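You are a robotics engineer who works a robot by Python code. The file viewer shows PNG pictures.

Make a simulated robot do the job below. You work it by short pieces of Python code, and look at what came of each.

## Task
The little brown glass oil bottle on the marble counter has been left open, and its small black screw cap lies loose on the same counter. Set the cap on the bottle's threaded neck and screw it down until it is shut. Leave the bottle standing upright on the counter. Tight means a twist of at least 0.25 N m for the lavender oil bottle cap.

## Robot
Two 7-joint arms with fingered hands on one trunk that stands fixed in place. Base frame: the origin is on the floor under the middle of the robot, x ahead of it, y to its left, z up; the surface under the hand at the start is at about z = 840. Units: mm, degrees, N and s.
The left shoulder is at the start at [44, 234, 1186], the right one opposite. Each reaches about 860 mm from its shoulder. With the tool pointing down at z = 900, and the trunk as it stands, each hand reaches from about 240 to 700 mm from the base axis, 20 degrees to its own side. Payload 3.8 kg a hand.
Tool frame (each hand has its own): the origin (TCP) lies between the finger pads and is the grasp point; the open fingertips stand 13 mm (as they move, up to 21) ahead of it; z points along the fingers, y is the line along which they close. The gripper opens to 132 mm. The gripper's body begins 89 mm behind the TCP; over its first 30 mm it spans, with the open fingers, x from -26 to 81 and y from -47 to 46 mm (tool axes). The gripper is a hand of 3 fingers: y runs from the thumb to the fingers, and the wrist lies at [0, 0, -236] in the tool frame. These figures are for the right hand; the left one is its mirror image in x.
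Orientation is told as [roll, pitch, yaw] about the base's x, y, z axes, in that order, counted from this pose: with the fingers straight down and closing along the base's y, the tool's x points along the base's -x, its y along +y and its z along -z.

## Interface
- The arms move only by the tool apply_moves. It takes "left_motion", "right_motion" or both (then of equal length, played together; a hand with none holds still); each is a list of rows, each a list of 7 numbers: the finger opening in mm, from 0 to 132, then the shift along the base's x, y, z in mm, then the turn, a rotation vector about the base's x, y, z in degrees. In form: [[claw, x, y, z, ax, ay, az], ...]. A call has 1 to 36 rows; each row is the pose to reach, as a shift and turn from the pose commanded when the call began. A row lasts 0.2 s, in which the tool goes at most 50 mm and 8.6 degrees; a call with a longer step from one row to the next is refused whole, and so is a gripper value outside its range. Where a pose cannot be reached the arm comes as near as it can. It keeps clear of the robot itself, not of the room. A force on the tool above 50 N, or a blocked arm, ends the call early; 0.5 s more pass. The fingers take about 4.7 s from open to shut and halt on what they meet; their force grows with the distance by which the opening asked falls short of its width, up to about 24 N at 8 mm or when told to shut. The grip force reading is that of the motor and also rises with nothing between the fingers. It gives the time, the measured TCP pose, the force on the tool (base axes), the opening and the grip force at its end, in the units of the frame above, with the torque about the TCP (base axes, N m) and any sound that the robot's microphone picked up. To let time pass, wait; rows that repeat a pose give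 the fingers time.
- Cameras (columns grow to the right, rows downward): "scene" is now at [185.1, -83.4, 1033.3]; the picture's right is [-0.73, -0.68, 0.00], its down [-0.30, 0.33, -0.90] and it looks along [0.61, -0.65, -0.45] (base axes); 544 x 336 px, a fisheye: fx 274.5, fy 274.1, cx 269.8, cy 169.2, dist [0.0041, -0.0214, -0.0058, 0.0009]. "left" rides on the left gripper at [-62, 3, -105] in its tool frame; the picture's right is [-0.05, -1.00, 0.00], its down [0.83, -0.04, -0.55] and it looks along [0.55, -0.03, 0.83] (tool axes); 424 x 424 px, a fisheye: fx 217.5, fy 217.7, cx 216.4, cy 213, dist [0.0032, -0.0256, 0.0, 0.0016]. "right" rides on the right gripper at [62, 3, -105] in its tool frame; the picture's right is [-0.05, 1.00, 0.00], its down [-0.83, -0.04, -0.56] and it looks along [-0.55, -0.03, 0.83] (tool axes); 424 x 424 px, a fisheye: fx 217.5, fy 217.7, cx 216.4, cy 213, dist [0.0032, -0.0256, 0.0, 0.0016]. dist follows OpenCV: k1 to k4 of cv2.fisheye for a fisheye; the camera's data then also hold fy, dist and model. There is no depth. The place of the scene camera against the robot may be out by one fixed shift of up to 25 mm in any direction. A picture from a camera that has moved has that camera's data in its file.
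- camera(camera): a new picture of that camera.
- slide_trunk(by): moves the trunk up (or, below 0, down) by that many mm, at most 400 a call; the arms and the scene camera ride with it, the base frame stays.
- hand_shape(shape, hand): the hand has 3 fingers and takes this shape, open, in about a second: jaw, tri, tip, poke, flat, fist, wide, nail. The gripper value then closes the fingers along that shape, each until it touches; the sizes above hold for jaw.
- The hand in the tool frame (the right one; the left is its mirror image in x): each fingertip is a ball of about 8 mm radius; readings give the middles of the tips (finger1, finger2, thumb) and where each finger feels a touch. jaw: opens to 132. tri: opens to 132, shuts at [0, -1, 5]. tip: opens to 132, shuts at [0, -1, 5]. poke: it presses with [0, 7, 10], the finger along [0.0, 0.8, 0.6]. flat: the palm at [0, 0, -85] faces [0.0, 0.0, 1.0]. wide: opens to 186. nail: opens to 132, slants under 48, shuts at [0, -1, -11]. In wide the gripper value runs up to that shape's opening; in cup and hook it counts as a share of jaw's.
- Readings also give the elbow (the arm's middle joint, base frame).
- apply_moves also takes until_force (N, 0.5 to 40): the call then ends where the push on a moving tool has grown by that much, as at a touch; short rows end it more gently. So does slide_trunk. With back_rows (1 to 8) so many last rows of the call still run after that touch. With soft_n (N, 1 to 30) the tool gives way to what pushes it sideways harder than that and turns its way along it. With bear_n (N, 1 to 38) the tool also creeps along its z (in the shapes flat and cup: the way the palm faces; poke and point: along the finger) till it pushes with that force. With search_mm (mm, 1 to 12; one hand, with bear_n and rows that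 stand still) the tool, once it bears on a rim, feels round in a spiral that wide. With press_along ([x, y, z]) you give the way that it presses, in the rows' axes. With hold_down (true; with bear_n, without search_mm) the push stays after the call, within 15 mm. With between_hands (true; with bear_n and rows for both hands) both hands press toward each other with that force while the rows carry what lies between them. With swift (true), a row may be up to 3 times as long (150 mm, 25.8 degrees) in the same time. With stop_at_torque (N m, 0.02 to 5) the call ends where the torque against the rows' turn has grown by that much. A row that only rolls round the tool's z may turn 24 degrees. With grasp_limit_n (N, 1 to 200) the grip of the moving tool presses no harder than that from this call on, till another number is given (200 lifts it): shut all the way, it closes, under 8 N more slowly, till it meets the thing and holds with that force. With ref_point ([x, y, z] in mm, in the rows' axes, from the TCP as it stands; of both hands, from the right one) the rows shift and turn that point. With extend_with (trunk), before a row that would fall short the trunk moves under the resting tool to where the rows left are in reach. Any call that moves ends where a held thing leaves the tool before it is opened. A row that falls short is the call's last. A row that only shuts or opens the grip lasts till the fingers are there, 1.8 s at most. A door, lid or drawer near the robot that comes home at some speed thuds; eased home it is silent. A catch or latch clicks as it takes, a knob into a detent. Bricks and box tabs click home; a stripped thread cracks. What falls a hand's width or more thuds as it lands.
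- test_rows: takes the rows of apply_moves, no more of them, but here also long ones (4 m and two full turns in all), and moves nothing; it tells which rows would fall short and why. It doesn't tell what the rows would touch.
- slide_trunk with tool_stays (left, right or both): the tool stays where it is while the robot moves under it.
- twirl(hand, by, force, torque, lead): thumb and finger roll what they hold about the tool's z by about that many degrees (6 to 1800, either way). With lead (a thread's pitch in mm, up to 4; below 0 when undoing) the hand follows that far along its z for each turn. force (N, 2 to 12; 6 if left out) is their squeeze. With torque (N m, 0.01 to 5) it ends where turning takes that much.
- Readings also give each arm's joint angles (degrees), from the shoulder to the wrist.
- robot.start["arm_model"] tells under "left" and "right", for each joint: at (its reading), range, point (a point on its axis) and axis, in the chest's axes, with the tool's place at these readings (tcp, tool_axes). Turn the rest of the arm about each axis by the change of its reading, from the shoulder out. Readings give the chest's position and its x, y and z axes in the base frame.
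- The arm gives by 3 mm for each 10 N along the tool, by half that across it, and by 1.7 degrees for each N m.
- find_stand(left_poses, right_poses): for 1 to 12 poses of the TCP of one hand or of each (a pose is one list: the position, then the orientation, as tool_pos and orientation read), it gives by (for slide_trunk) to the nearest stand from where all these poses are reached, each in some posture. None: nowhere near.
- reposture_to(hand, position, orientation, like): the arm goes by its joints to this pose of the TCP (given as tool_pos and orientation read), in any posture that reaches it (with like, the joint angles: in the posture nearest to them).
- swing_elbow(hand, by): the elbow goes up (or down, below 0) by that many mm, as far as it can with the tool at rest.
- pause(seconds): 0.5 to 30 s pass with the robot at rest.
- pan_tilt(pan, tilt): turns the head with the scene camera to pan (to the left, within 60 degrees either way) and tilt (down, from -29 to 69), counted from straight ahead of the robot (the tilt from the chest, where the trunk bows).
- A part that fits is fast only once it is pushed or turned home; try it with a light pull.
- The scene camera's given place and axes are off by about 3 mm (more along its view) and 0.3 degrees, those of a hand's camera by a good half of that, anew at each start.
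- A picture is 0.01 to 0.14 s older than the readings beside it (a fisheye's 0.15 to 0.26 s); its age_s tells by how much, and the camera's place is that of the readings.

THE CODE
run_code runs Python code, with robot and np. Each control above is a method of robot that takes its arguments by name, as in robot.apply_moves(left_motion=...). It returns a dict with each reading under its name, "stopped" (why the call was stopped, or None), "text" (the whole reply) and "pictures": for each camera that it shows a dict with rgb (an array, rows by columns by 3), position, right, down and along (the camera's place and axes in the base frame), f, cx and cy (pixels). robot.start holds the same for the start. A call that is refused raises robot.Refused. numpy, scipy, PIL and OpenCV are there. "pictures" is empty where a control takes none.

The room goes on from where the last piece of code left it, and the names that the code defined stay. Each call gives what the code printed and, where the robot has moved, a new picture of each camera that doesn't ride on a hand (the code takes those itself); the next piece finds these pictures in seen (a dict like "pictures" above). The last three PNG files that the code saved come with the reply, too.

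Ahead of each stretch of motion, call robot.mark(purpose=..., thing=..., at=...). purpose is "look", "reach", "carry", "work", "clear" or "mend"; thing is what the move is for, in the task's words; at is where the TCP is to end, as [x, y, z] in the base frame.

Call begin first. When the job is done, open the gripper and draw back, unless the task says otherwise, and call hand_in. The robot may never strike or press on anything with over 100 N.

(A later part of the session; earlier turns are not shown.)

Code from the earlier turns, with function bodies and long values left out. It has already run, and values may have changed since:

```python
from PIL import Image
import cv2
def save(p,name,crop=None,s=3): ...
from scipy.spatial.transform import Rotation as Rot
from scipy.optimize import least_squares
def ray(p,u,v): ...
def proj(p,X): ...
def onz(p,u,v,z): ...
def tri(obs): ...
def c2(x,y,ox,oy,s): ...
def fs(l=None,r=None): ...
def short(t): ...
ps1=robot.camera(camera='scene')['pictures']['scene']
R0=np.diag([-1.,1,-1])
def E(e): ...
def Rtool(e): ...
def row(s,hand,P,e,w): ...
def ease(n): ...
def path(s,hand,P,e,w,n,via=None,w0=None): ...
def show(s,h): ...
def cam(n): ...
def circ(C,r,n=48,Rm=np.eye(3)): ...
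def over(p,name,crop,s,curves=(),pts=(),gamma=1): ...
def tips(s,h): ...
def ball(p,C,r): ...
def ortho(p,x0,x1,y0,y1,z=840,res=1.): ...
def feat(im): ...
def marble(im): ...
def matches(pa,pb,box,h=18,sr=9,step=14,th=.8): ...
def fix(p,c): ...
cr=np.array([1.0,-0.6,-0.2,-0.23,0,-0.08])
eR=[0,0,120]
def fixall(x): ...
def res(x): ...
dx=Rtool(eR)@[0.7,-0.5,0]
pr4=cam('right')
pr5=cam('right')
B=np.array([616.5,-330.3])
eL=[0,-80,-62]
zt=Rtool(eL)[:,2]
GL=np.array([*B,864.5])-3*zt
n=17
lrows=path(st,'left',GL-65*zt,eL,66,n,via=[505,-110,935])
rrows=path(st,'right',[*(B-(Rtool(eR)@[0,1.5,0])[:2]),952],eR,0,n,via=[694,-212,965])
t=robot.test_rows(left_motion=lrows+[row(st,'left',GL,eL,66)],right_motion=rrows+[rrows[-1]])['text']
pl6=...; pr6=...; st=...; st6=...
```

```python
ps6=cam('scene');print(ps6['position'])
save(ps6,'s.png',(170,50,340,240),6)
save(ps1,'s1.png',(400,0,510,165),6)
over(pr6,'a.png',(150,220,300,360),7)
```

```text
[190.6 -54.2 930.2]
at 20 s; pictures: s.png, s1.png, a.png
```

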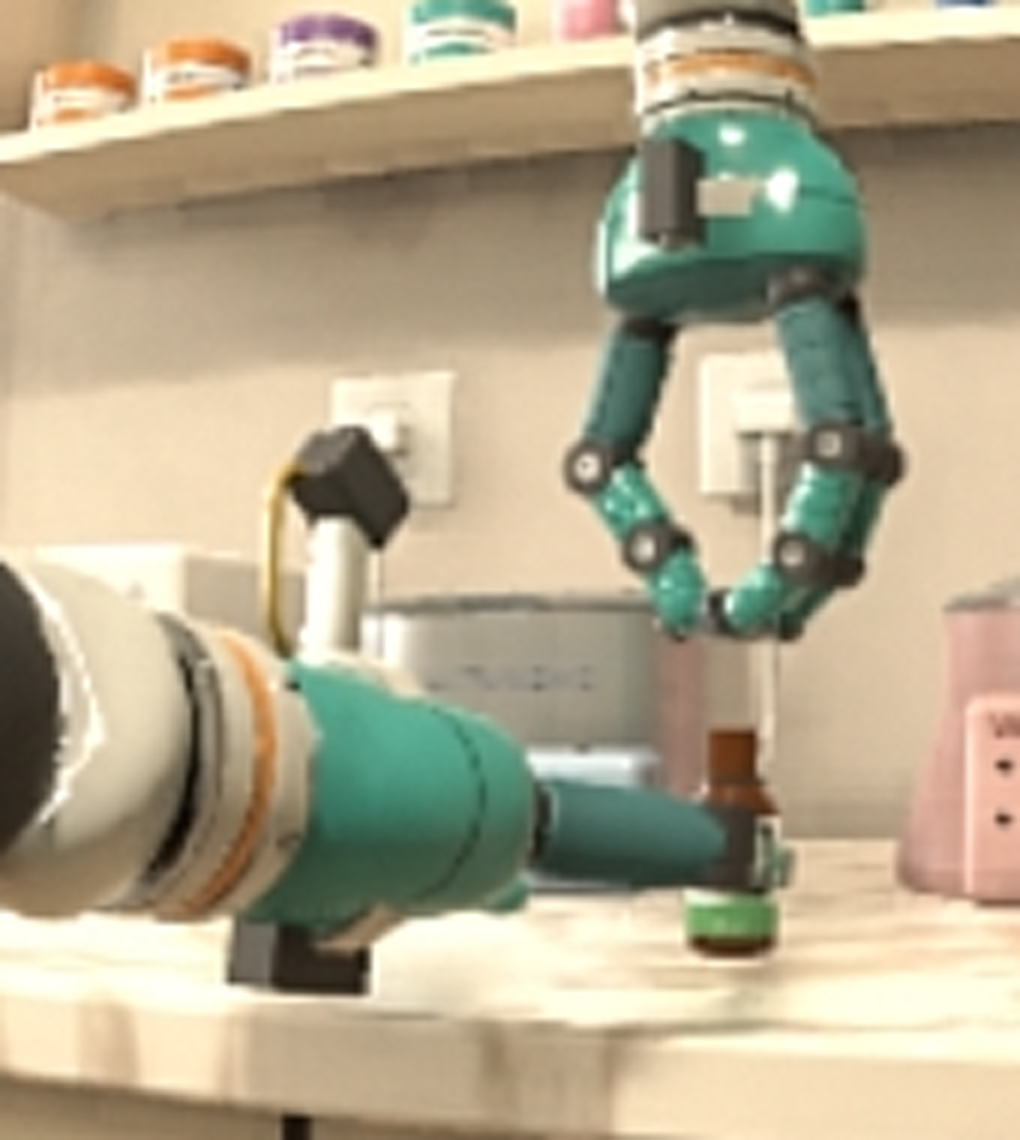

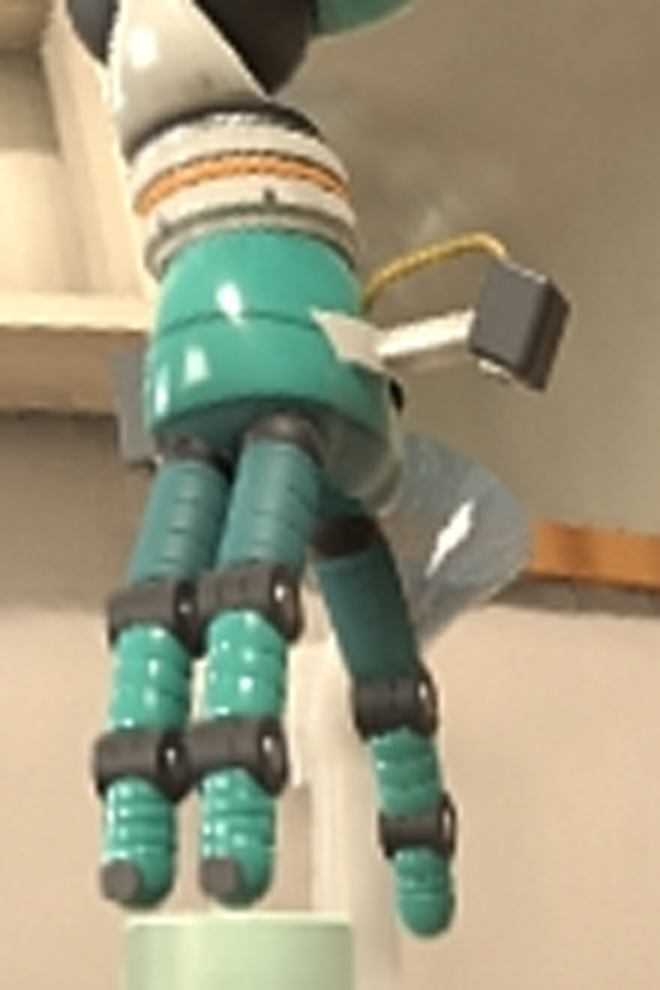

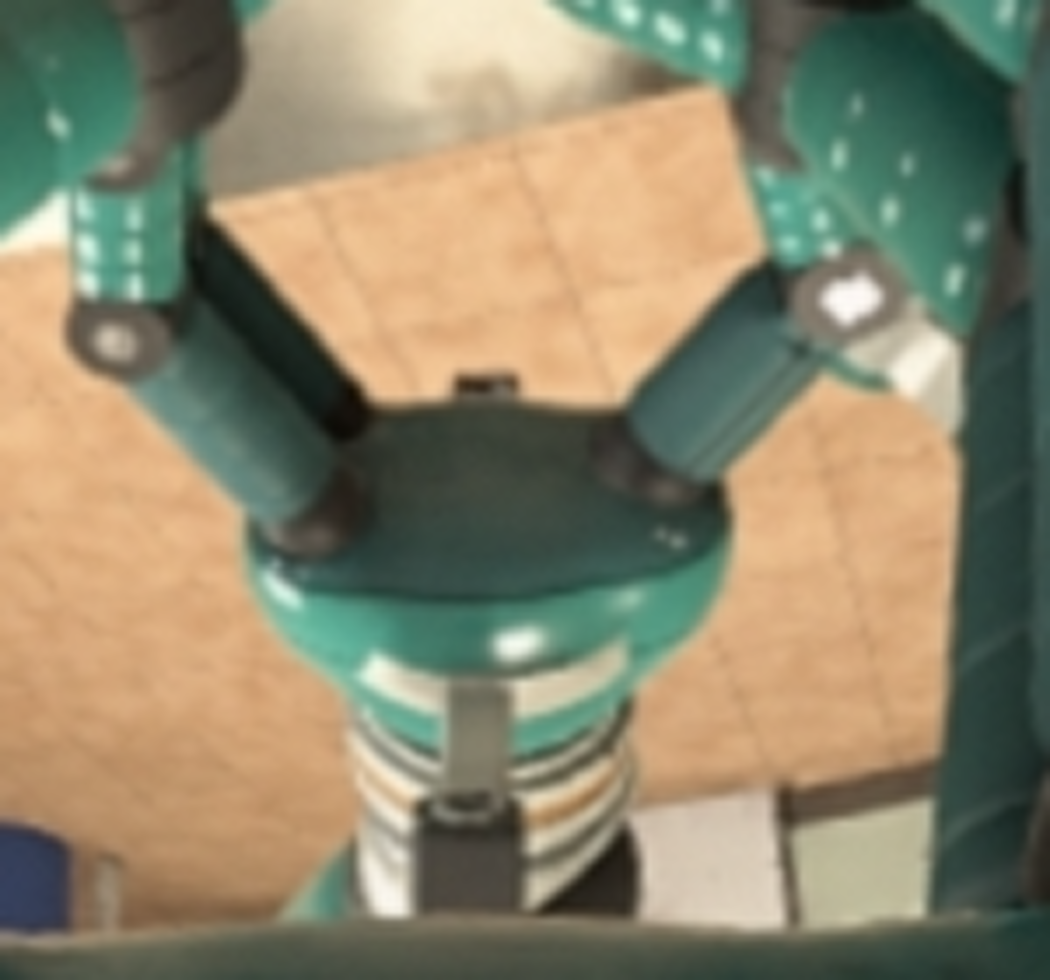

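```python
PL=np.array(st['left_tool_pos']);RL=Rtool(st['left_orientation'])
def onplane(p,u,v,P,nrm):
    d=ray(p,u,v);o=np.array(p['position']);return o+d*((P-o)@nrm)/(d@nrm)
f6=fix(pr6,cr)
X=onplane(f6,*c2(487,375,150,220,7),PL,RL[:,1]);print('block',X,RL.T@(X-PL))
N=np.array([*B,909]);d=ray(ps6,*c2(734,730,170,50,6));v=N-ps6['position'];off=v-d*(v@d);print('scene off',off)
q=dict(ps6);q['position']=ps6['position']+off
for uv in ((370,993),(275,990)):
    X=onplane(q,*c2(*uv,170,50,6),PL-6*RL[:,1],RL[:,1]);print(X,RL.T@(X-PL))
print(RL.T@(pl6['position']-PL), Rtool(st['right_orientation']).T@(pr6['position']-np.array(st['right_tool_pos'])))
print('neck L',onz(pl6,*c2(436,213,0,0,2),909),tri([(pl6,*c2(436,213,0,0,2)),(f6,*c2(432,340,0,0,2))]))
def bottle(B,z0=839.3): return [circ([*B,z0],14),circ([*B,z0+43],14),circ([*B,z0+55],10.4),circ([*B,z0+69.5],7.7)]
over(f6,'a.png',(170,120,260,230),9,bottle(B))
over(pl6,'b.png',(150,30,290,200),6,bottle(B)+[ball(pl6,t,8) for t in tips(st,'right')])
over(pl6,'c.png',(110,140,320,240),5,[ball(pl6,t,8) for t in tips(st,'left')])
```

```text
block [295.28 270.99 427.54] [ 548.9    -0.   -525.41]
scene off [ -1.4   -1.95 -17.55]
[ 530.41 -179.98  851.64] [ 42.2   -6.   -99.09]
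[ 516.43 -153.79  856.08] [  43.03   -6.   -129.09]
[ -61.38    3.18 -106.54] [  61.8     3.34 -105.51]
neck L [ 620.17 -331.08  909.  ] (array([ 618.79, -330.96,  909.2 ]), [array([1.56, 0.09]), array([-1.63,  0.01])])
at 20 s; pictures: a.png, b.png, c.png
```

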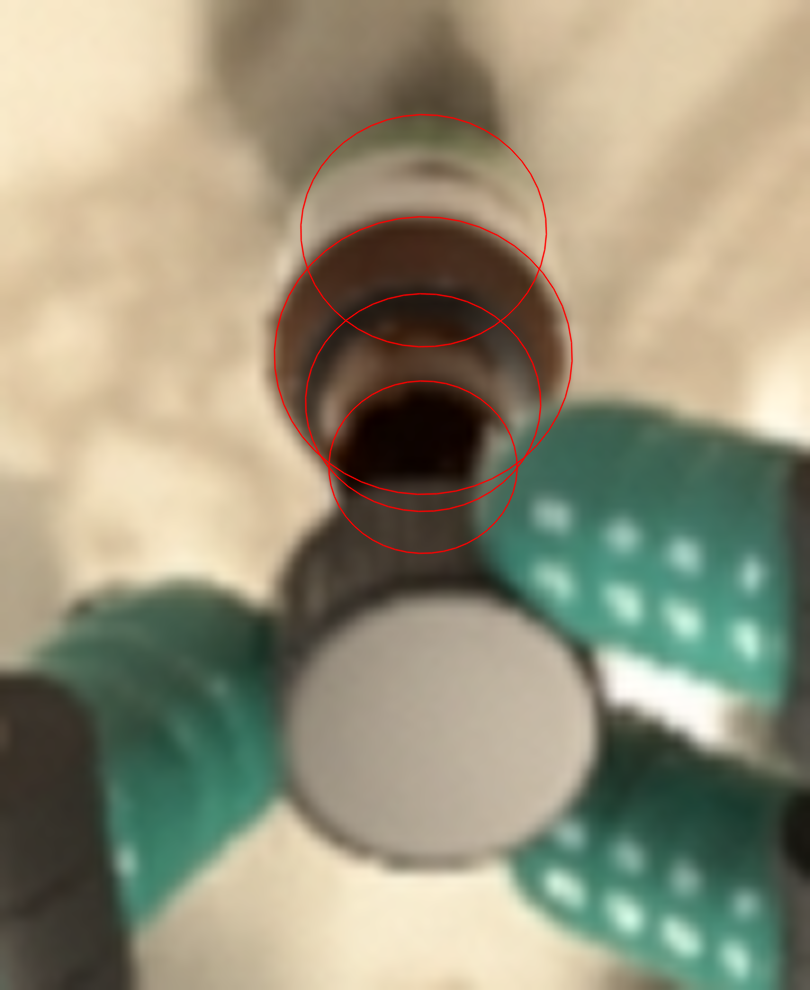

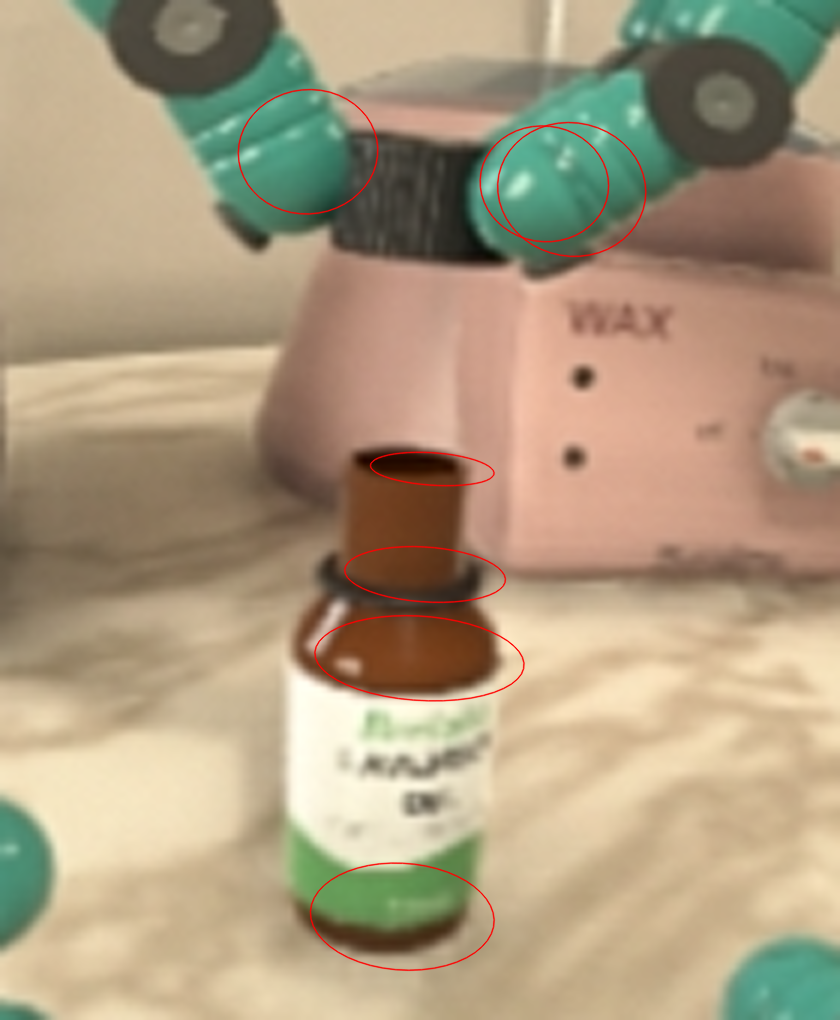

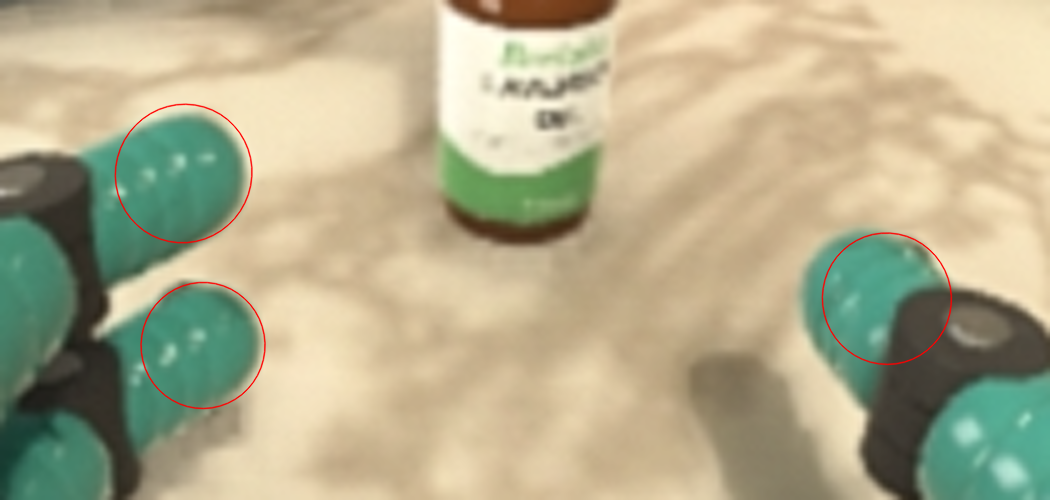

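```python
eL=[0,-74,-62];zt=Rtool(eL)[:,2]
GL=np.array([617.8,-329.6,864.5])-3.5*zt
n=6
lrows=path(st,'left',GL,eL,48,n)
rrows=[[0,0,0,-14*float(t),0,0,0] for t in ease(n)]
t=robot.test_rows(left_motion=lrows,right_motion=rrows)['text'];print(t,GL)
if 'short' not in t:
    robot.mark(purpose='reach',thing='oil bottle',at=list(map(float,GL)))
    st=robot.apply_moves(left_motion=lrows,right_motion=rrows)
    print(st['text'])
    pr7=cam('right');pr7=cam('right');pl7=cam('left');st7=st
    B=np.array([617.4,-329.8])
    over(fix(pr7,cr),'a.png',(140,110,290,240),7,bottle(B))
    over(pl7,'b.png',(110,10,320,250),5,bottle(B)+[ball(pl7,t,8) for t in tips(st,'left')])
    save(cam('scene'),'s.png',(190,100,340,240),6)
```

```text
every row is in reach
left fingertips at the last pose, as now bent (base frame): [[655.0, -317.0, 876.0], [652.0, -311.0, 853.0], [579.0, -351.0, 865.0]]
right fingertips at the last pose, as now bent (base frame): [[612.0, -348.0, 933.0], [600.0, -327.0, 933.0], [630.0, -323.0, 935.0]] [ 616.22 -326.63  865.46]
clock: 21.7
left_tool_pos: [614.2, -327.8, 866.3]
left_orientation: [0.4, -74.1, -62.5]
left_wrist_force: [0.6, 0.1, 0.1]
left_torque: [0.02, 0.04, 0.01]
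left_width: 49.2
left_grasp_force: 0.0
left_shape: jaw
left_fingertips: [[-11.9, 32.6, 5.2], [11.7, 31.7, 5.1], [0.7, -32.2, 4.0]]
left_joint angles: [106.6, 12.0, -69.8, 64.0, -144.2, 18.3, -51.1]
left_elbow: [398.8, 151.2, 950.1]
right_tool_pos: [616.0, -332.1, 936.5]
right_orientation: [0.0, -0.1, 120.1]
right_wrist_force: [-0.2, 0.9, 0.5]
right_torque: [-0.01, 0.02, 0.01]
right_width: 13.4
right_grasp_force: 11.5
right_shape: tip
right_fingertips: [[11.6, 13.2, 5.4], [-12.1, 13.2, 4.6], [1.4, -15.8, 3.8]]
right_touch: [[7.7, 8.1, 2.7], [-7.4, 9.0, 5.6], [-1.5, -10.0, 4.4]]
right_joint angles: [127.2, 72.0, -83.2, 68.6, -76.7, 98.0, -4.8]
right_elbow: [337.9, -427.9, 1128.3]
left joints allow a turn about the tool's z of: [160.0, -300.0]
right joints allow a turn about the tool's z of: [180.0, -160.0]
trunk travel left (down, up): [-331.0, 150.0]
chest position: [50.4, -0.4, 1030.5]
chest axes: [[0.8618, 0.0, -0.5073], [0.0, 1.0, 0.0], [0.5073, 0.0, 0.8618]]
head pan, tilt: [-28.1, 0.0]
at 22 s; pictures: scene, a.png, b.png, s.png
```

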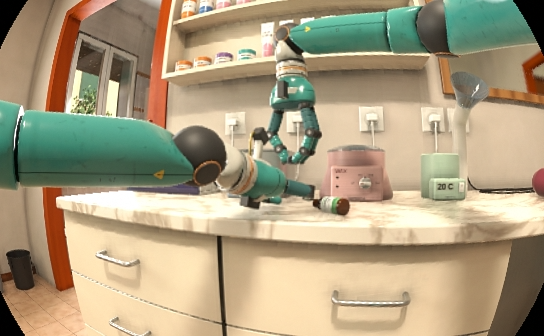

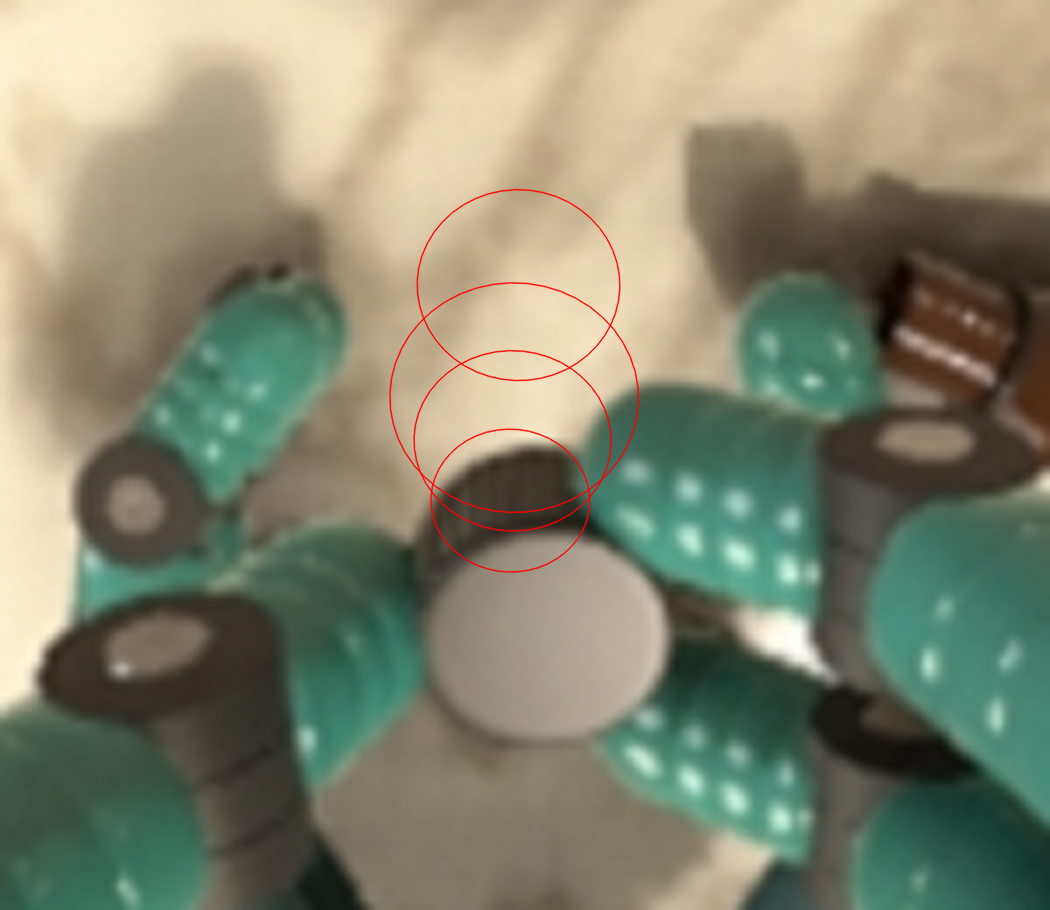

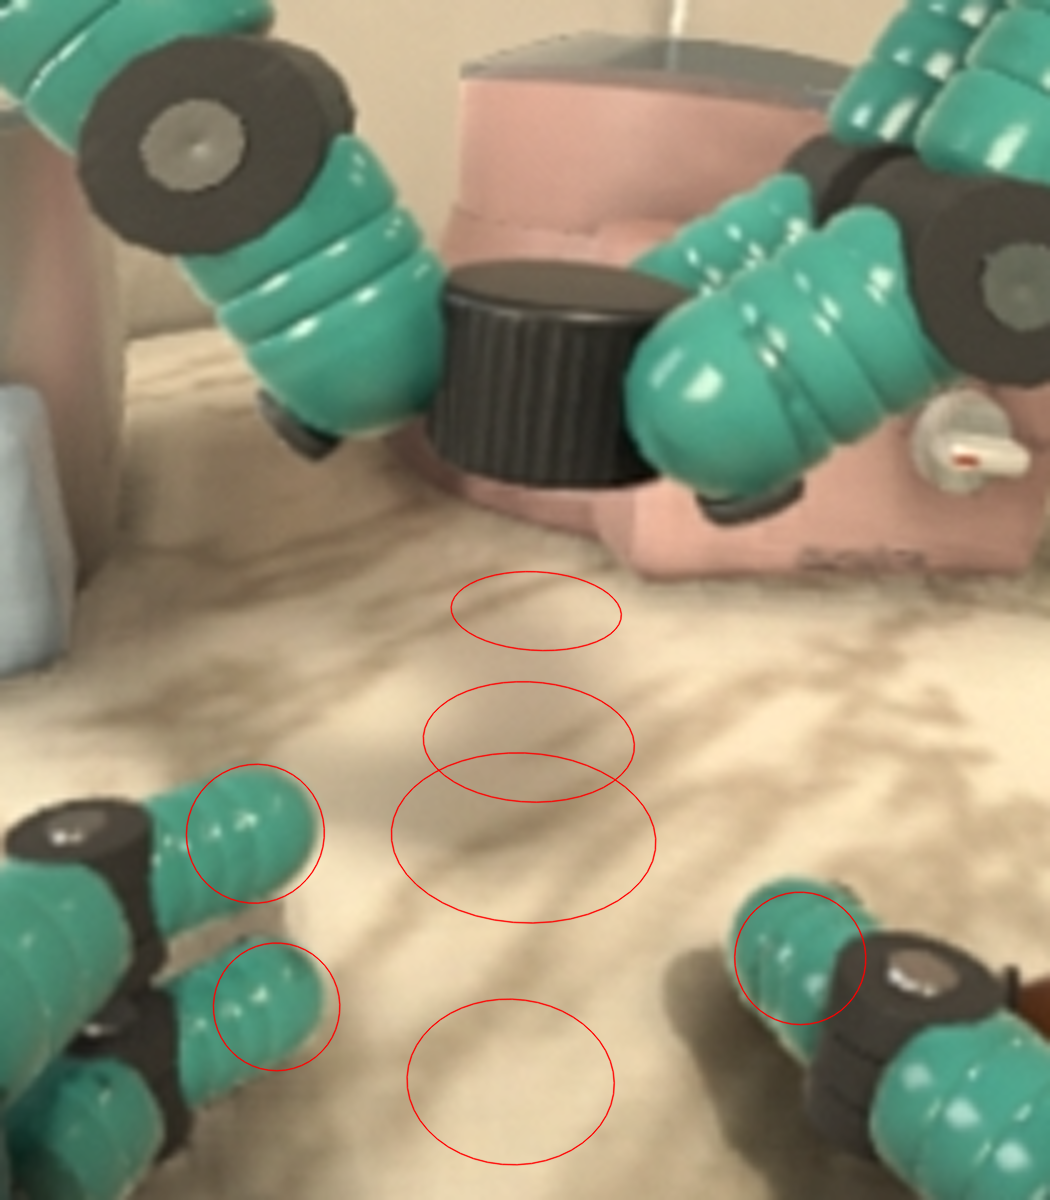

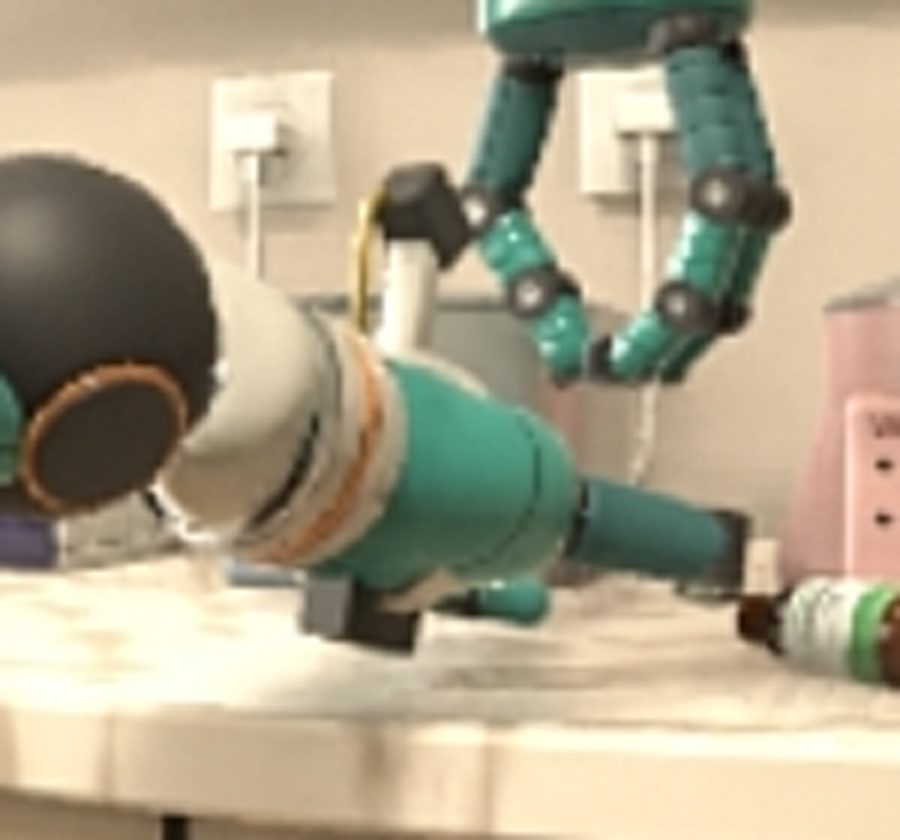

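```python
s_prev=seen['scene']
o=robot.camera(camera='scene');ps8=o['pictures']['scene']
pr8=cam('right');pl8=cam('left')
save(pr8,'r.png',s=2);save(pr7,'r7.png',s=2)
im=np.vstack([p['rgb'][160:240,230:430] for p in (s_prev,ps8,cam('scene'))])
Image.fromarray(cv2.resize(im,None,fx=5,fy=5,interpolation=cv2.INTER_CUBIC)).save('s.png')
```

```text
at 22 s; pictures: r.png, r7.png, s.png
```

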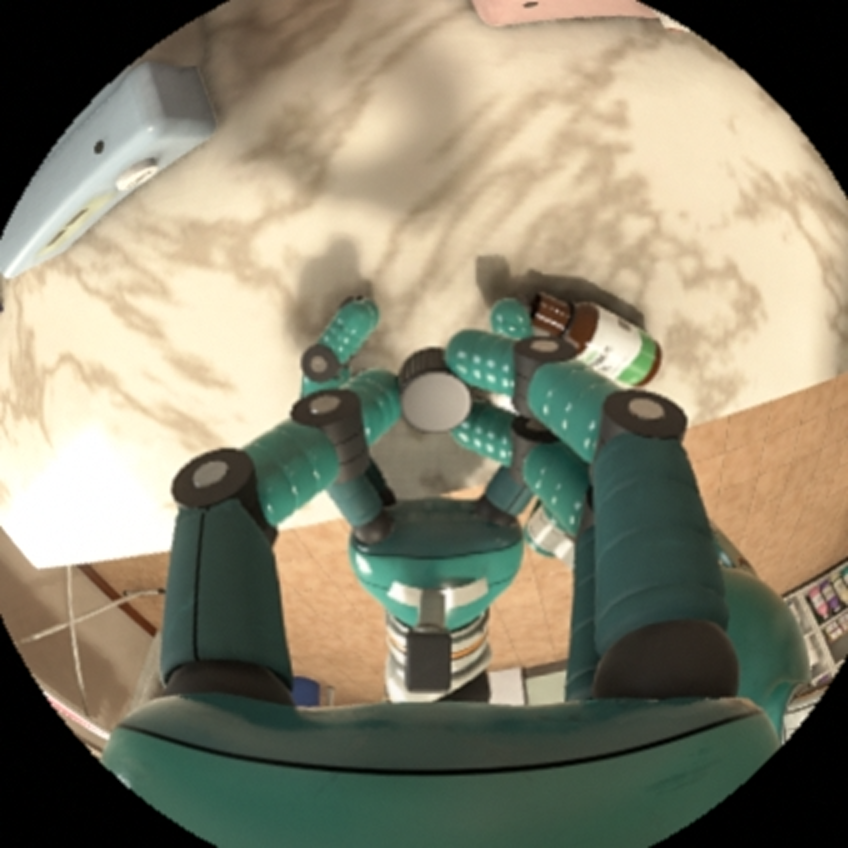

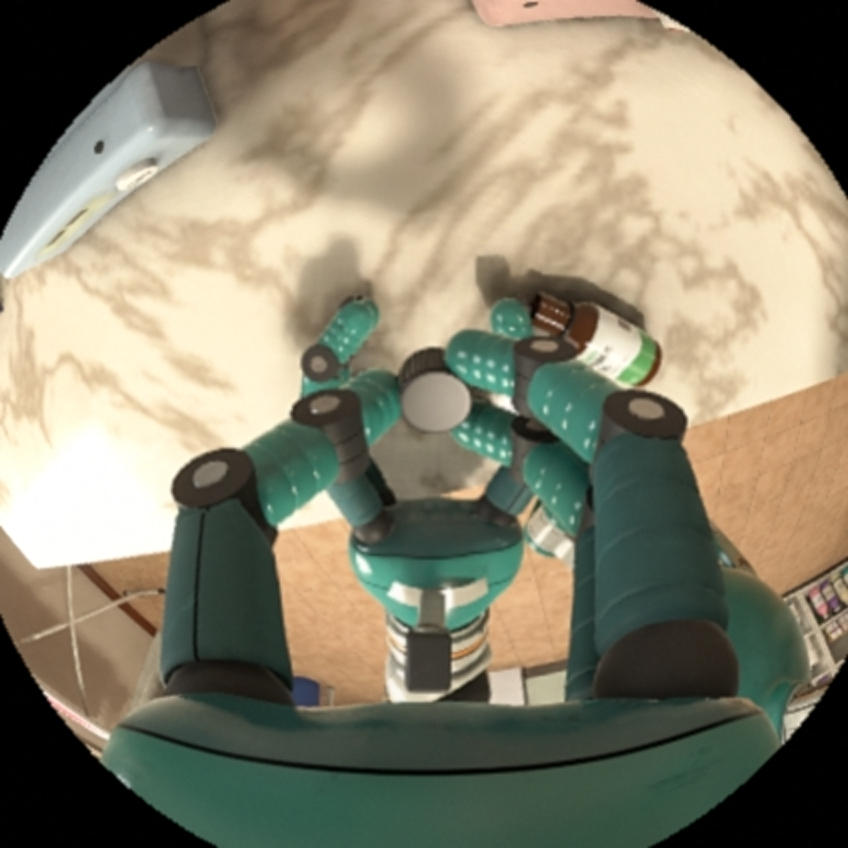

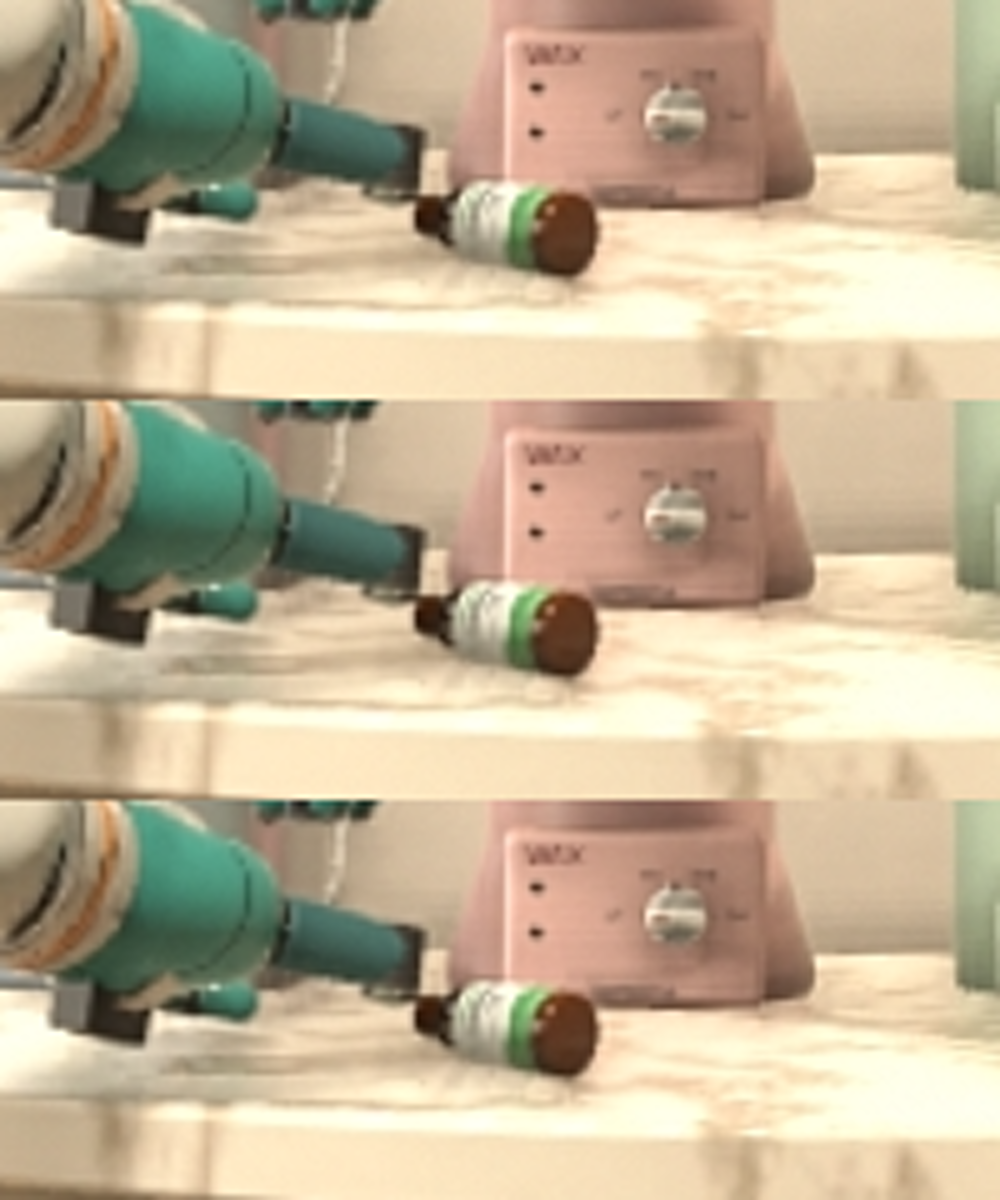

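```python
AM=robot.start['arm_model']
def fk(h,q,s=None,full=False):
    s=s or st;m=AM[h];Rm=np.eye(3);t=np.zeros(3);pts=[]
    for i in range(7):
        p=np.array(m['point'][i]);a=np.array(m['axis'][i]);a=a/np.linalg.norm(a)
        pts.append(Rm@p+t)
        Ri=Rot.from_rotvec(a*np.radians(q[i]-m['at'][i])).as_matrix()
        t=t+Rm@(p-Ri@p);Rm=Rm@Ri
    Cm=np.array(s['chest axes']).T;c=np.array(s['chest position'])
    P=Cm@(Rm@m['tcp']+t)+c;A=Cm@Rm@np.array(m['tool_axes']).T
    return (P,A,np.array(pts)@Cm.T+c) if full else (P,A)
for s_ in (st6,st7):
  for h in ('left','right'):
    P,A=fk(h,s_[h+'_joint angles'],s_);print(h,P,s_[h+'_tool_pos'],Rot.from_matrix(A@R0).as_euler('xyz',degrees=True))
qa,qb=np.array(st6['left_joint angles']),np.array(st7['left_joint angles'])
for t in np.linspace(0,1,6): print(Rtool(eL).T@(fk('left',qa+(qb-qa)*t)[0]-GL))
def ik(h,q0,P,A,w=.02):
    rg=np.array(AM[h]['range']);q0=np.clip(q0,rg[:,0]+.01,rg[:,1]-.01)
    def f(q):
        p,a=fk(h,q);return np.r_[p-P,3*Rot.from_matrix(a@A.T).as_rotvec(degrees=True),w*(q-q0)]
    s=least_squares(f,q0,bounds=(rg[:,0],rg[:,1]));return s.x,np.linalg.norm(s.fun[:6])
def simrows(h,rows,q=None,pr_=True):
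    q=np.array(st[h+'_joint angles']) if q is None else q
    P0,A0=fk(h,q)
    for r in rows:
        q,e=ik(h,q,P0+r[1:4],Rot.from_rotvec(r[4:],degrees=True).as_matrix()@A0)
        if pr_: print(np.round(q),round(e,1),np.round(fk(h,q,full=True)[2][3]))
    return q
simrows('left',lrows,qa)
f8=fix(pr8,cr)
Nk=onz(f8,*c2(536,307,0,0,2),853.3);Bs=onz(f8,*c2(650,368,0,0,2),853.3);print(Nk,Bs,np.linalg.norm(Nk-Bs))
def bottle3(Bs,ax):
    ax=ax/np.linalg.norm(ax);a=np.cross(ax,[0.1,1,0]);a/=np.linalg.norm(a);Rm=np.stack([a,np.cross(ax,a),ax],1)
    return [circ(Bs+ax*d,r,Rm=Rm) for d,r in ((0,14),(43,14),(55,10.4),(69.5,7.7))]
over(f8,'a.png',(235,120,355,215),9,bottle3(Bs,Nk-Bs))
im=ortho(f8,400,850,-600,-150,839.3,.5)
for x in range(400,850,50): cv2.line(im,((x-400)*2,0),((x-400)*2,899),(0,0,255),1);cv2.putText(im,str(x),((x-400)*2,12),0,.4,(255,0,0))
for y in range(-600,-150,50): cv2.line(im,(0,(y+600)*2),(899,(y+600)*2),(0,0,255),1);cv2.putText(im,str(y),(0,(y+600)*2-2),0,.4,(255,0,0))
Image.fromarray(im).save('o.png')
```

```text
left [ 585.25 -269.67  875.66] [585.2, -269.7, 875.8] [ -0.56 -79.95 -61.18]
right [ 617.42 -331.62  952.05] [617.6, -330.2, 951.7] [ -0.08  -0.04 119.98]
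left [ 615.8  -327.41  866.71] [614.2, -327.8, 866.3] [  0.25 -74.14 -62.4 ]
right [ 616.96 -331.75  935.94] [616.0, -332.1, 936.5] [  0.14  -0.01 120.05]
[  8.29  -0.57 -65.19]
[  8.6  -1.  -50.2]
[  7.86  -1.31 -36.18]
[  6.01  -1.41 -23.13]
[  2.97  -1.23 -11.02]
[-1.33 -0.74  0.13]
[  97.   22.  -65.   84. -163.   23.  -39.] 0.0 [396. 219. 908.]
[  99.   20.  -66.   81. -161.   22.  -39.] 0.0 [398. 207. 916.]
[ 102.   18.  -69.   76. -158.   21.  -39.] 0.0 [401. 190. 930.]
[ 106.   16.  -71.   70. -154.   19.  -40.] 0.0 [403. 171. 945.]
[ 108.   14.  -74.   66. -151.   17.  -40.] 0.0 [402. 157. 956.]
[ 109.   13.  -75.   64. -149.   17.  -41.] 0.0 [402. 151. 961.]
[ 574.32 -355.2   853.3 ] [ 501.86 -359.73  853.3 ] 72.59977543952077
at 22 s; pictures: a.png, o.png
```

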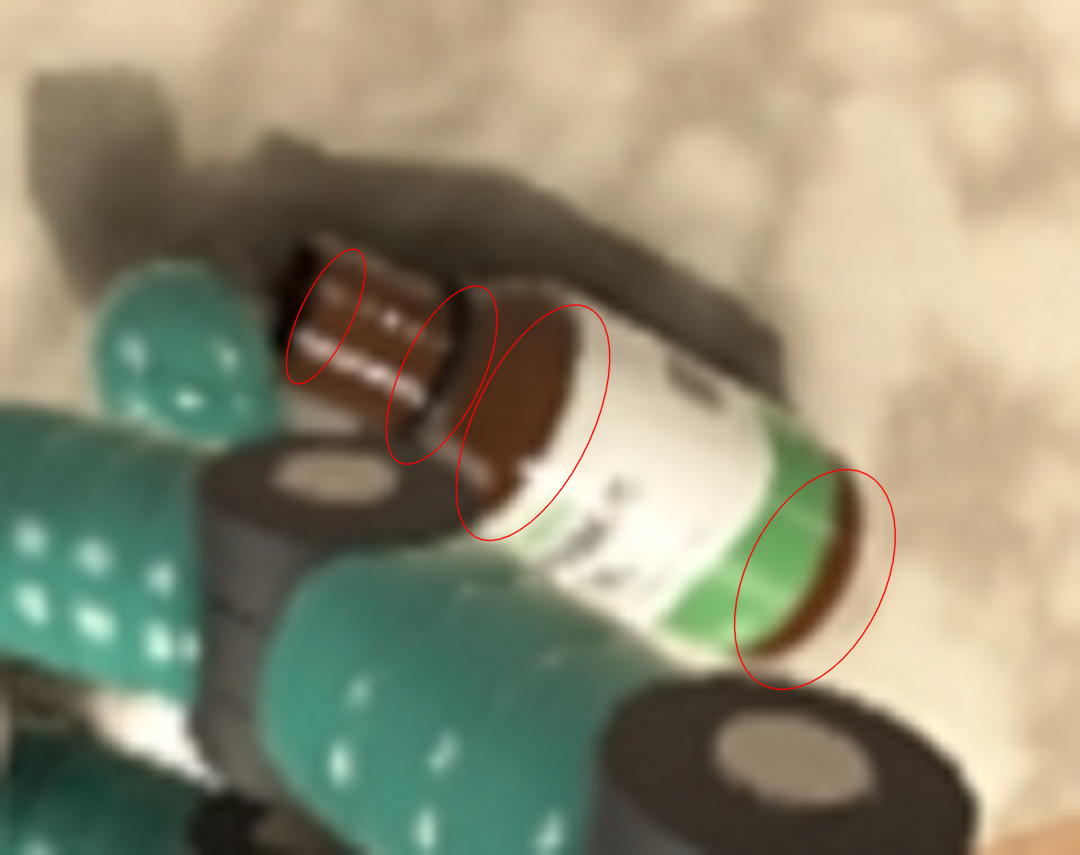

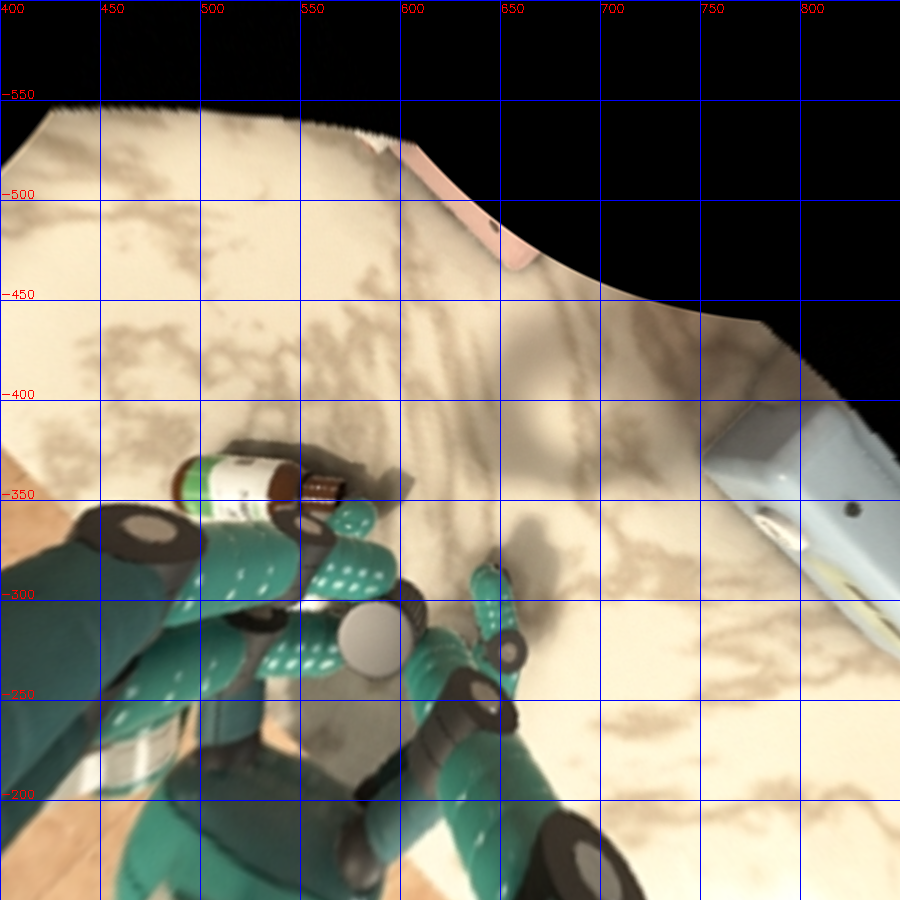

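```python
def eul(A): return list(Rot.from_matrix(A@R0).as_euler('xyz',degrees=True))
def Rz(a): return Rot.from_euler('z',a,degrees=True).as_matrix()
def Ry(a): return Rot.from_euler('y',a,degrees=True).as_matrix()
az=3.7;al=20
Ag=Rz(az)@Ry(al)@Rtool([0,0,180]);print(Ag)
def seq(h,poses,s=None):
    s=s or st
    P=np.array(s[h+'_tool_pos']);A=Rtool(s[h+'_orientation']);rows=[]
    for P1,A1,n in poses:
        rv=Rot.from_matrix(A1@A.T).as_rotvec()
        for t in np.arange(1,n+1)/n:
            rows.append(row(s,h,P+(np.array(P1)-P)*t,eul(Rot.from_rotvec(rv*t).as_matrix()@A),50))
        P=np.array(P1,float);A=A1
    return rows
for phi in (0,30,55):
    Af=Rz(phi)@Ry(al-90)@Rtool([0,0,180])
    rows=seq('right',[([500,-445,854],Rtool([0,0,170]),3),([548,-358,905],Ag,3),([531,-359,858],Ag,2),([540,-355,910],Ag,2),([600,-318,900],Af,10),([600,-318,864],Af,2),(np.array([600,-318,864])-60*Af[:,2],Af,2),([500,-445,895],Rtool([0,0,125]),6)])
    print(phi,robot.test_rows(right_motion=rows)['text'].split('\n')[0]);simrows('right',rows)
AL=Rtool([0,-72,-70])
rows=seq('left',[(np.array([600,-318,865])-135*AL[:,2],AL,6),([600,-318,865],AL,6)])
print(robot.test_rows(left_motion=rows)['text'].split('\n')[0]);simrows('left',rows)
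```

```text
[[ 0.94  0.06 -0.34]
 [ 0.06 -1.   -0.02]
 [-0.34  0.   -0.94]]
0 every row is in reach
[123.  82. -83.  81. -77.  94. -20.] 0.0 [ 300. -474. 1116.]
[119.  91. -83.  90. -77.  90. -38.] 0.0 [ 258. -506. 1111.]
[115. 100. -85.  96. -77.  85. -58.] 0.0 [ 214. -527. 1110.]
[118.  91. -85.  88. -74.  94. -61.] 0.0 [ 259. -506. 1108.]
[121.  82. -85.  78. -72. 103. -65.] 0.0 [ 302. -475. 1108.]
[123.  72. -86.  66. -71. 111. -71.] 0.0 [ 342. -434. 1108.]
[121.  74. -86.  71. -71. 108. -69.] 0.0 [ 336. -444. 1100.]
[118.  75. -86.  74. -71. 105. -68.] 0.0 [ 331. -452. 1093.]
[121.  74. -86.  72. -70. 108. -68.] 0.0 [ 333. -446. 1102.]
[124.  73. -85.  69. -70. 111. -69.] 0.0 [ 337. -439. 1111.]
[124.  78. -84.  79. -72. 104. -65.] 0.0 [ 316. -460. 1115.]
[123.  83. -82.  88. -76.  96. -61.] 0.0 [ 295. -478. 1118.]
[122.  88. -81.  97. -80.  87. -57.] 0.0 [ 273. -494. 1119.]
[121.  92. -81. 105. -86.  79. -52.] 0.0 [ 252. -507. 1118.]
[119.  96. -80. 112. -93.  71. -46.] 0.0 [ 233. -517. 1117.]
[ 117.  100.  -81.  119. -103.   63.  -38.] 0.0 [ 216. -525. 1115.]
[ 114.  102.  -81.  125. -116.   56.  -28.] 0.0 [ 204. -531. 1112.]
[ 110.  103.  -82.  130. -134.   52.  -16.] 0.0 [ 197. -534. 1108.]
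[ 104.  103.  -83.  133. -154.   51.   -1.] 0.0 [ 198. -536. 1100.]
[  45.   87.  -19.  132. -164.   58.  -12.] 0.2 [ 187. -547.  989.]
[  38.   70.   -6.  131. -164.   61.  -31.] 0.1 [ 176. -526.  894.]
[  36.   44.    7.  130. -164.   66.  -58.] 0.4 [ 164. -448.  782.]
[  33.   45.    9.  136. -163.   69.  -57.] 0.0 [ 148. -455.  783.]
[  30.   45.   12.  142. -162.   72.  -56.] 0.0 [ 132. -461.  785.]
[  38.   48.   14.  140. -154.   91.  -49.] 0.0 [ 174. -465.  802.]
[  46.   50.   16.  136. -146.  107.  -43.] 0.0 [ 214. -464.  823.]
[  52.   58.   14.  128. -134.  115.  -31.] 0.0 [ 234. -485.  867.]
[  55.   69.    9.  118. -118.  115.  -20.] 0.0 [ 235. -512.  925.]
[  61.   77.    2.  106. -106.  115.  -14.] 0.0 [ 237. -523.  969.]
[ 68.  83. -11.  92. -94. 115. -11.] 0.0 [ 241. -526. 1007.]
30 right hand would fall short: row 20 (row 20: the arm can't take that pose from this posture; short by 3.0 mm and 4.0 degrees; another posture of the arm reaches the last pose; with extend_with the robot looks for a place from which the rows are in reach)
[123.  82. -83.  81. -77.  94. -20.] 0.0 [ 300. -474. 1116.]
[119.  91. -83.  90. -77.  90. -38.] 0.0 [ 258. -506. 1111.]
[115. 100. -85.  96. -77.  85. -58.] 0.0 [ 214. -527. 1110.]
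[118.  91. -85.  88. -74.  94. -61.] 0.0 [ 259. -506. 1108.]
[121.  82. -85.  78. -72. 103. -65.] 0.0 [ 302. -475. 1108.]
[123.  72. -86.  66. -71. 111. -71.] 0.0 [ 342. -434. 1108.]
[121.  74. -86.  71. -71. 108. -69.] 0.0 [ 336. -444. 1100.]
[118.  75. -86.  74. -71. 105. -68.] 0.0 [ 331. -452. 1093.]
[121.  74. -86.  72. -70. 108. -68.] 0.0 [ 333. -446. 1102.]
[124.  73. -85.  69. -70. 111. -69.] 0.0 [ 337. -439. 1111.]
[123.  79. -83.  78. -71. 103. -68.] 0.0 [ 315. -461. 1114.]
[122.  84. -81.  86. -73.  95. -68.] 0.0 [ 292. -481. 1115.]
[120.  89. -80.  94. -74.  86. -69.] 0.0 [ 267. -499. 1115.]
[118.  94. -79. 100. -76.  75. -70.] 0.0 [ 242. -513. 1114.]
[116.  99. -79. 106. -78.  64. -71.] 0.0 [ 217. -525. 1114.]
[113. 104. -80. 111. -81.  51. -73.] 0.0 [ 194. -534. 1114.]
[110. 107. -82. 115. -84.  38. -74.] 0.0 [ 175. -539. 1114.]
[107. 109. -84. 118. -89.  24. -75.] 0.0 [ 163. -542. 1113.]
[104. 110. -87. 119. -99.   9. -71.] 0.0 [ 158. -544. 1111.]
[ 103.  109.  -93.  118.  -71.   -6. -104.] 0.1 [ 163. -544. 1106.]
[ 101.  108.  -94.  118.  -72.   -9. -104.] 0.0 [ 170. -543. 1101.]
[ 100.  106.  -95.  117.  -74.  -11. -104.] 0.0 [ 178. -543. 1096.]
[ 99. 111. -95. 120. -85. -11. -93.] 0.0 [ 149. -546. 1107.]
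[ 96. 117. -94. 123. -99. -12. -79.] 0.0 [ 120. -546. 1120.]
[ 120.  121. -108.  128. -128.   12.  -37.] 0.1 [  97. -549. 1110.]
[ 123.  120. -102.  129. -111.   31.  -37.] 0.0 [ 101. -549. 1112.]
[ 126.  117.  -98.  125. -100.   49.  -31.] 0.0 [ 121. -547. 1115.]
[128. 112. -95. 118. -91.  65. -24.] 0.0 [ 150. -543. 1120.]
[130. 106. -95. 107. -82.  78. -19.] 0.0 [ 181. -534. 1124.]
[130. 100. -96.  95. -74.  89. -14.] 0.0 [ 213. -523. 1127.]
55 every row is in reach
[123.  82. -83.  81. -77.  94. -20.] 0.0 [ 300. -474. 1116.]
[119.  91. -83.  90. -77.  90. -38.] 0.0 [ 258. -506. 1111.]
[115. 100. -85.  96. -77.  85. -58.] 0.0 [ 214. -527. 1110.]
[118.  91. -85.  88. -74.  94. -61.] 0.0 [ 259. -506. 1108.]
[121.  82. -85.  78. -72. 103. -65.] 0.0 [ 302. -475. 1108.]
[123.  72. -86.  66. -71. 111. -71.] 0.0 [ 342. -434. 1108.]
[121.  74. -86.  71. -71. 108. -69.] 0.0 [ 336. -444. 1100.]
[118.  75. -86.  74. -71. 105. -68.] 0.0 [ 331. -452. 1093.]
[121.  74. -86.  72. -70. 108. -68.] 0.0 [ 333. -446. 1102.]
[124.  73. -85.  69. -70. 111. -69.] 0.0 [ 337. -439. 1111.]
[123.  79. -83.  77. -70. 104. -72.] 0.0 [ 316. -461. 1113.]
[121.  84. -80.  83. -70.  95. -75.] 0.0 [ 293. -481. 1112.]
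[119.  89. -79.  89. -69.  86. -80.] 0.0 [ 269. -498. 1111.]
[116.  94. -77.  94. -68.  76. -86.] 0.0 [ 246. -513. 1109.]
[112.  98. -77.  98. -65.  66. -94.] 0.0 [ 223. -524. 1108.]
[ 109.  102.  -77.  100.  -59.   55. -104.] 0.0 [ 204. -532. 1107.]
[ 104.  104.  -77.  101.  -49.   45. -119.] 0.0 [ 190. -537. 1106.]
[  99.  105.  -77.  101.  -34.   37. -139.] 0.0 [ 184. -539. 1102.]
[  92.  104.  -75.   99.  -14.   35. -165.] 0.0 [ 186. -541. 1094.]
[  50.   95.  -28.   94.  -16.   39. -172.] 0.0 [ 183. -549. 1033.]
[  47.   93.  -25.   93.  -19.   39. -172.] 0.0 [ 183. -549. 1016.]
[  45.   90.  -24.   92.  -21.   39. -172.] 0.0 [ 183. -549.  999.]
[  35.   91.  -13.   92.  -21.   43. -172.] 0.0 [ 164. -554. 1003.]
[  25.   91.   -2.   91.  -21.   47. -172.] 0.0 [ 145. -559. 1007.]
[  -2.   97.   22.  101.  -32.   33. -142.] 0.0 [ 116. -562. 1052.]
[-16.  98.  42. 108. -63.  35. -95.] 0.0 [ 104. -561. 1069.]
[-17. 101.  49. 110. -79.  48. -61.] 0.0 [ 115. -557. 1083.]
[-17. 107.  50. 106. -80.  62. -41.] 0.0 [ 140. -546. 1107.]
[-17. 116.  49.  98. -74.  73. -27.] 0.0 [ 173. -527. 1134.]
[-21. 125.  48.  86. -64.  83. -19.] 0.0 [ 209. -500. 1156.]
every row is in reach
[ 106.   17.  -70.   72. -143.   20.  -51.] 0.0 [405. 179. 949.]
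[ 106.   22.  -70.   79. -142.   21.  -51.] 0.0 [410. 206. 954.]
[ 106.   27.  -71.   85. -140.   22.  -51.] 0.0 [413. 232. 961.]
[ 106.   32.  -72.   90. -138.   22.  -51.] 0.0 [414. 257. 970.]
[ 106.   36.  -72.   95. -135.   21.  -52.] 0.0 [413. 281. 981.]
[ 107.   41.  -74.  100. -133.   20.  -52.] 0.0 [411. 305. 994.]
[ 108.   37.  -75.   95. -132.   19.  -53.] 0.0 [415. 284. 990.]
[ 109.   33.  -76.   90. -132.   18.  -54.] 0.0 [417. 262. 989.]
[ 110.   30.  -77.   85. -131.   16.  -55.] 0.0 [418. 239. 989.]
[ 112.   26.  -80.   79. -129.   13.  -55.] 0.0 [418. 216. 991.]
[ 114.   22.  -83.   72. -126.   10.  -56.] 0.0 [416. 190. 997.]
[ 118.   17.  -89.   65. -121.    5.  -56.] 0.0 [ 412.  162. 1008.]
at 22 s; pictures: scene
```

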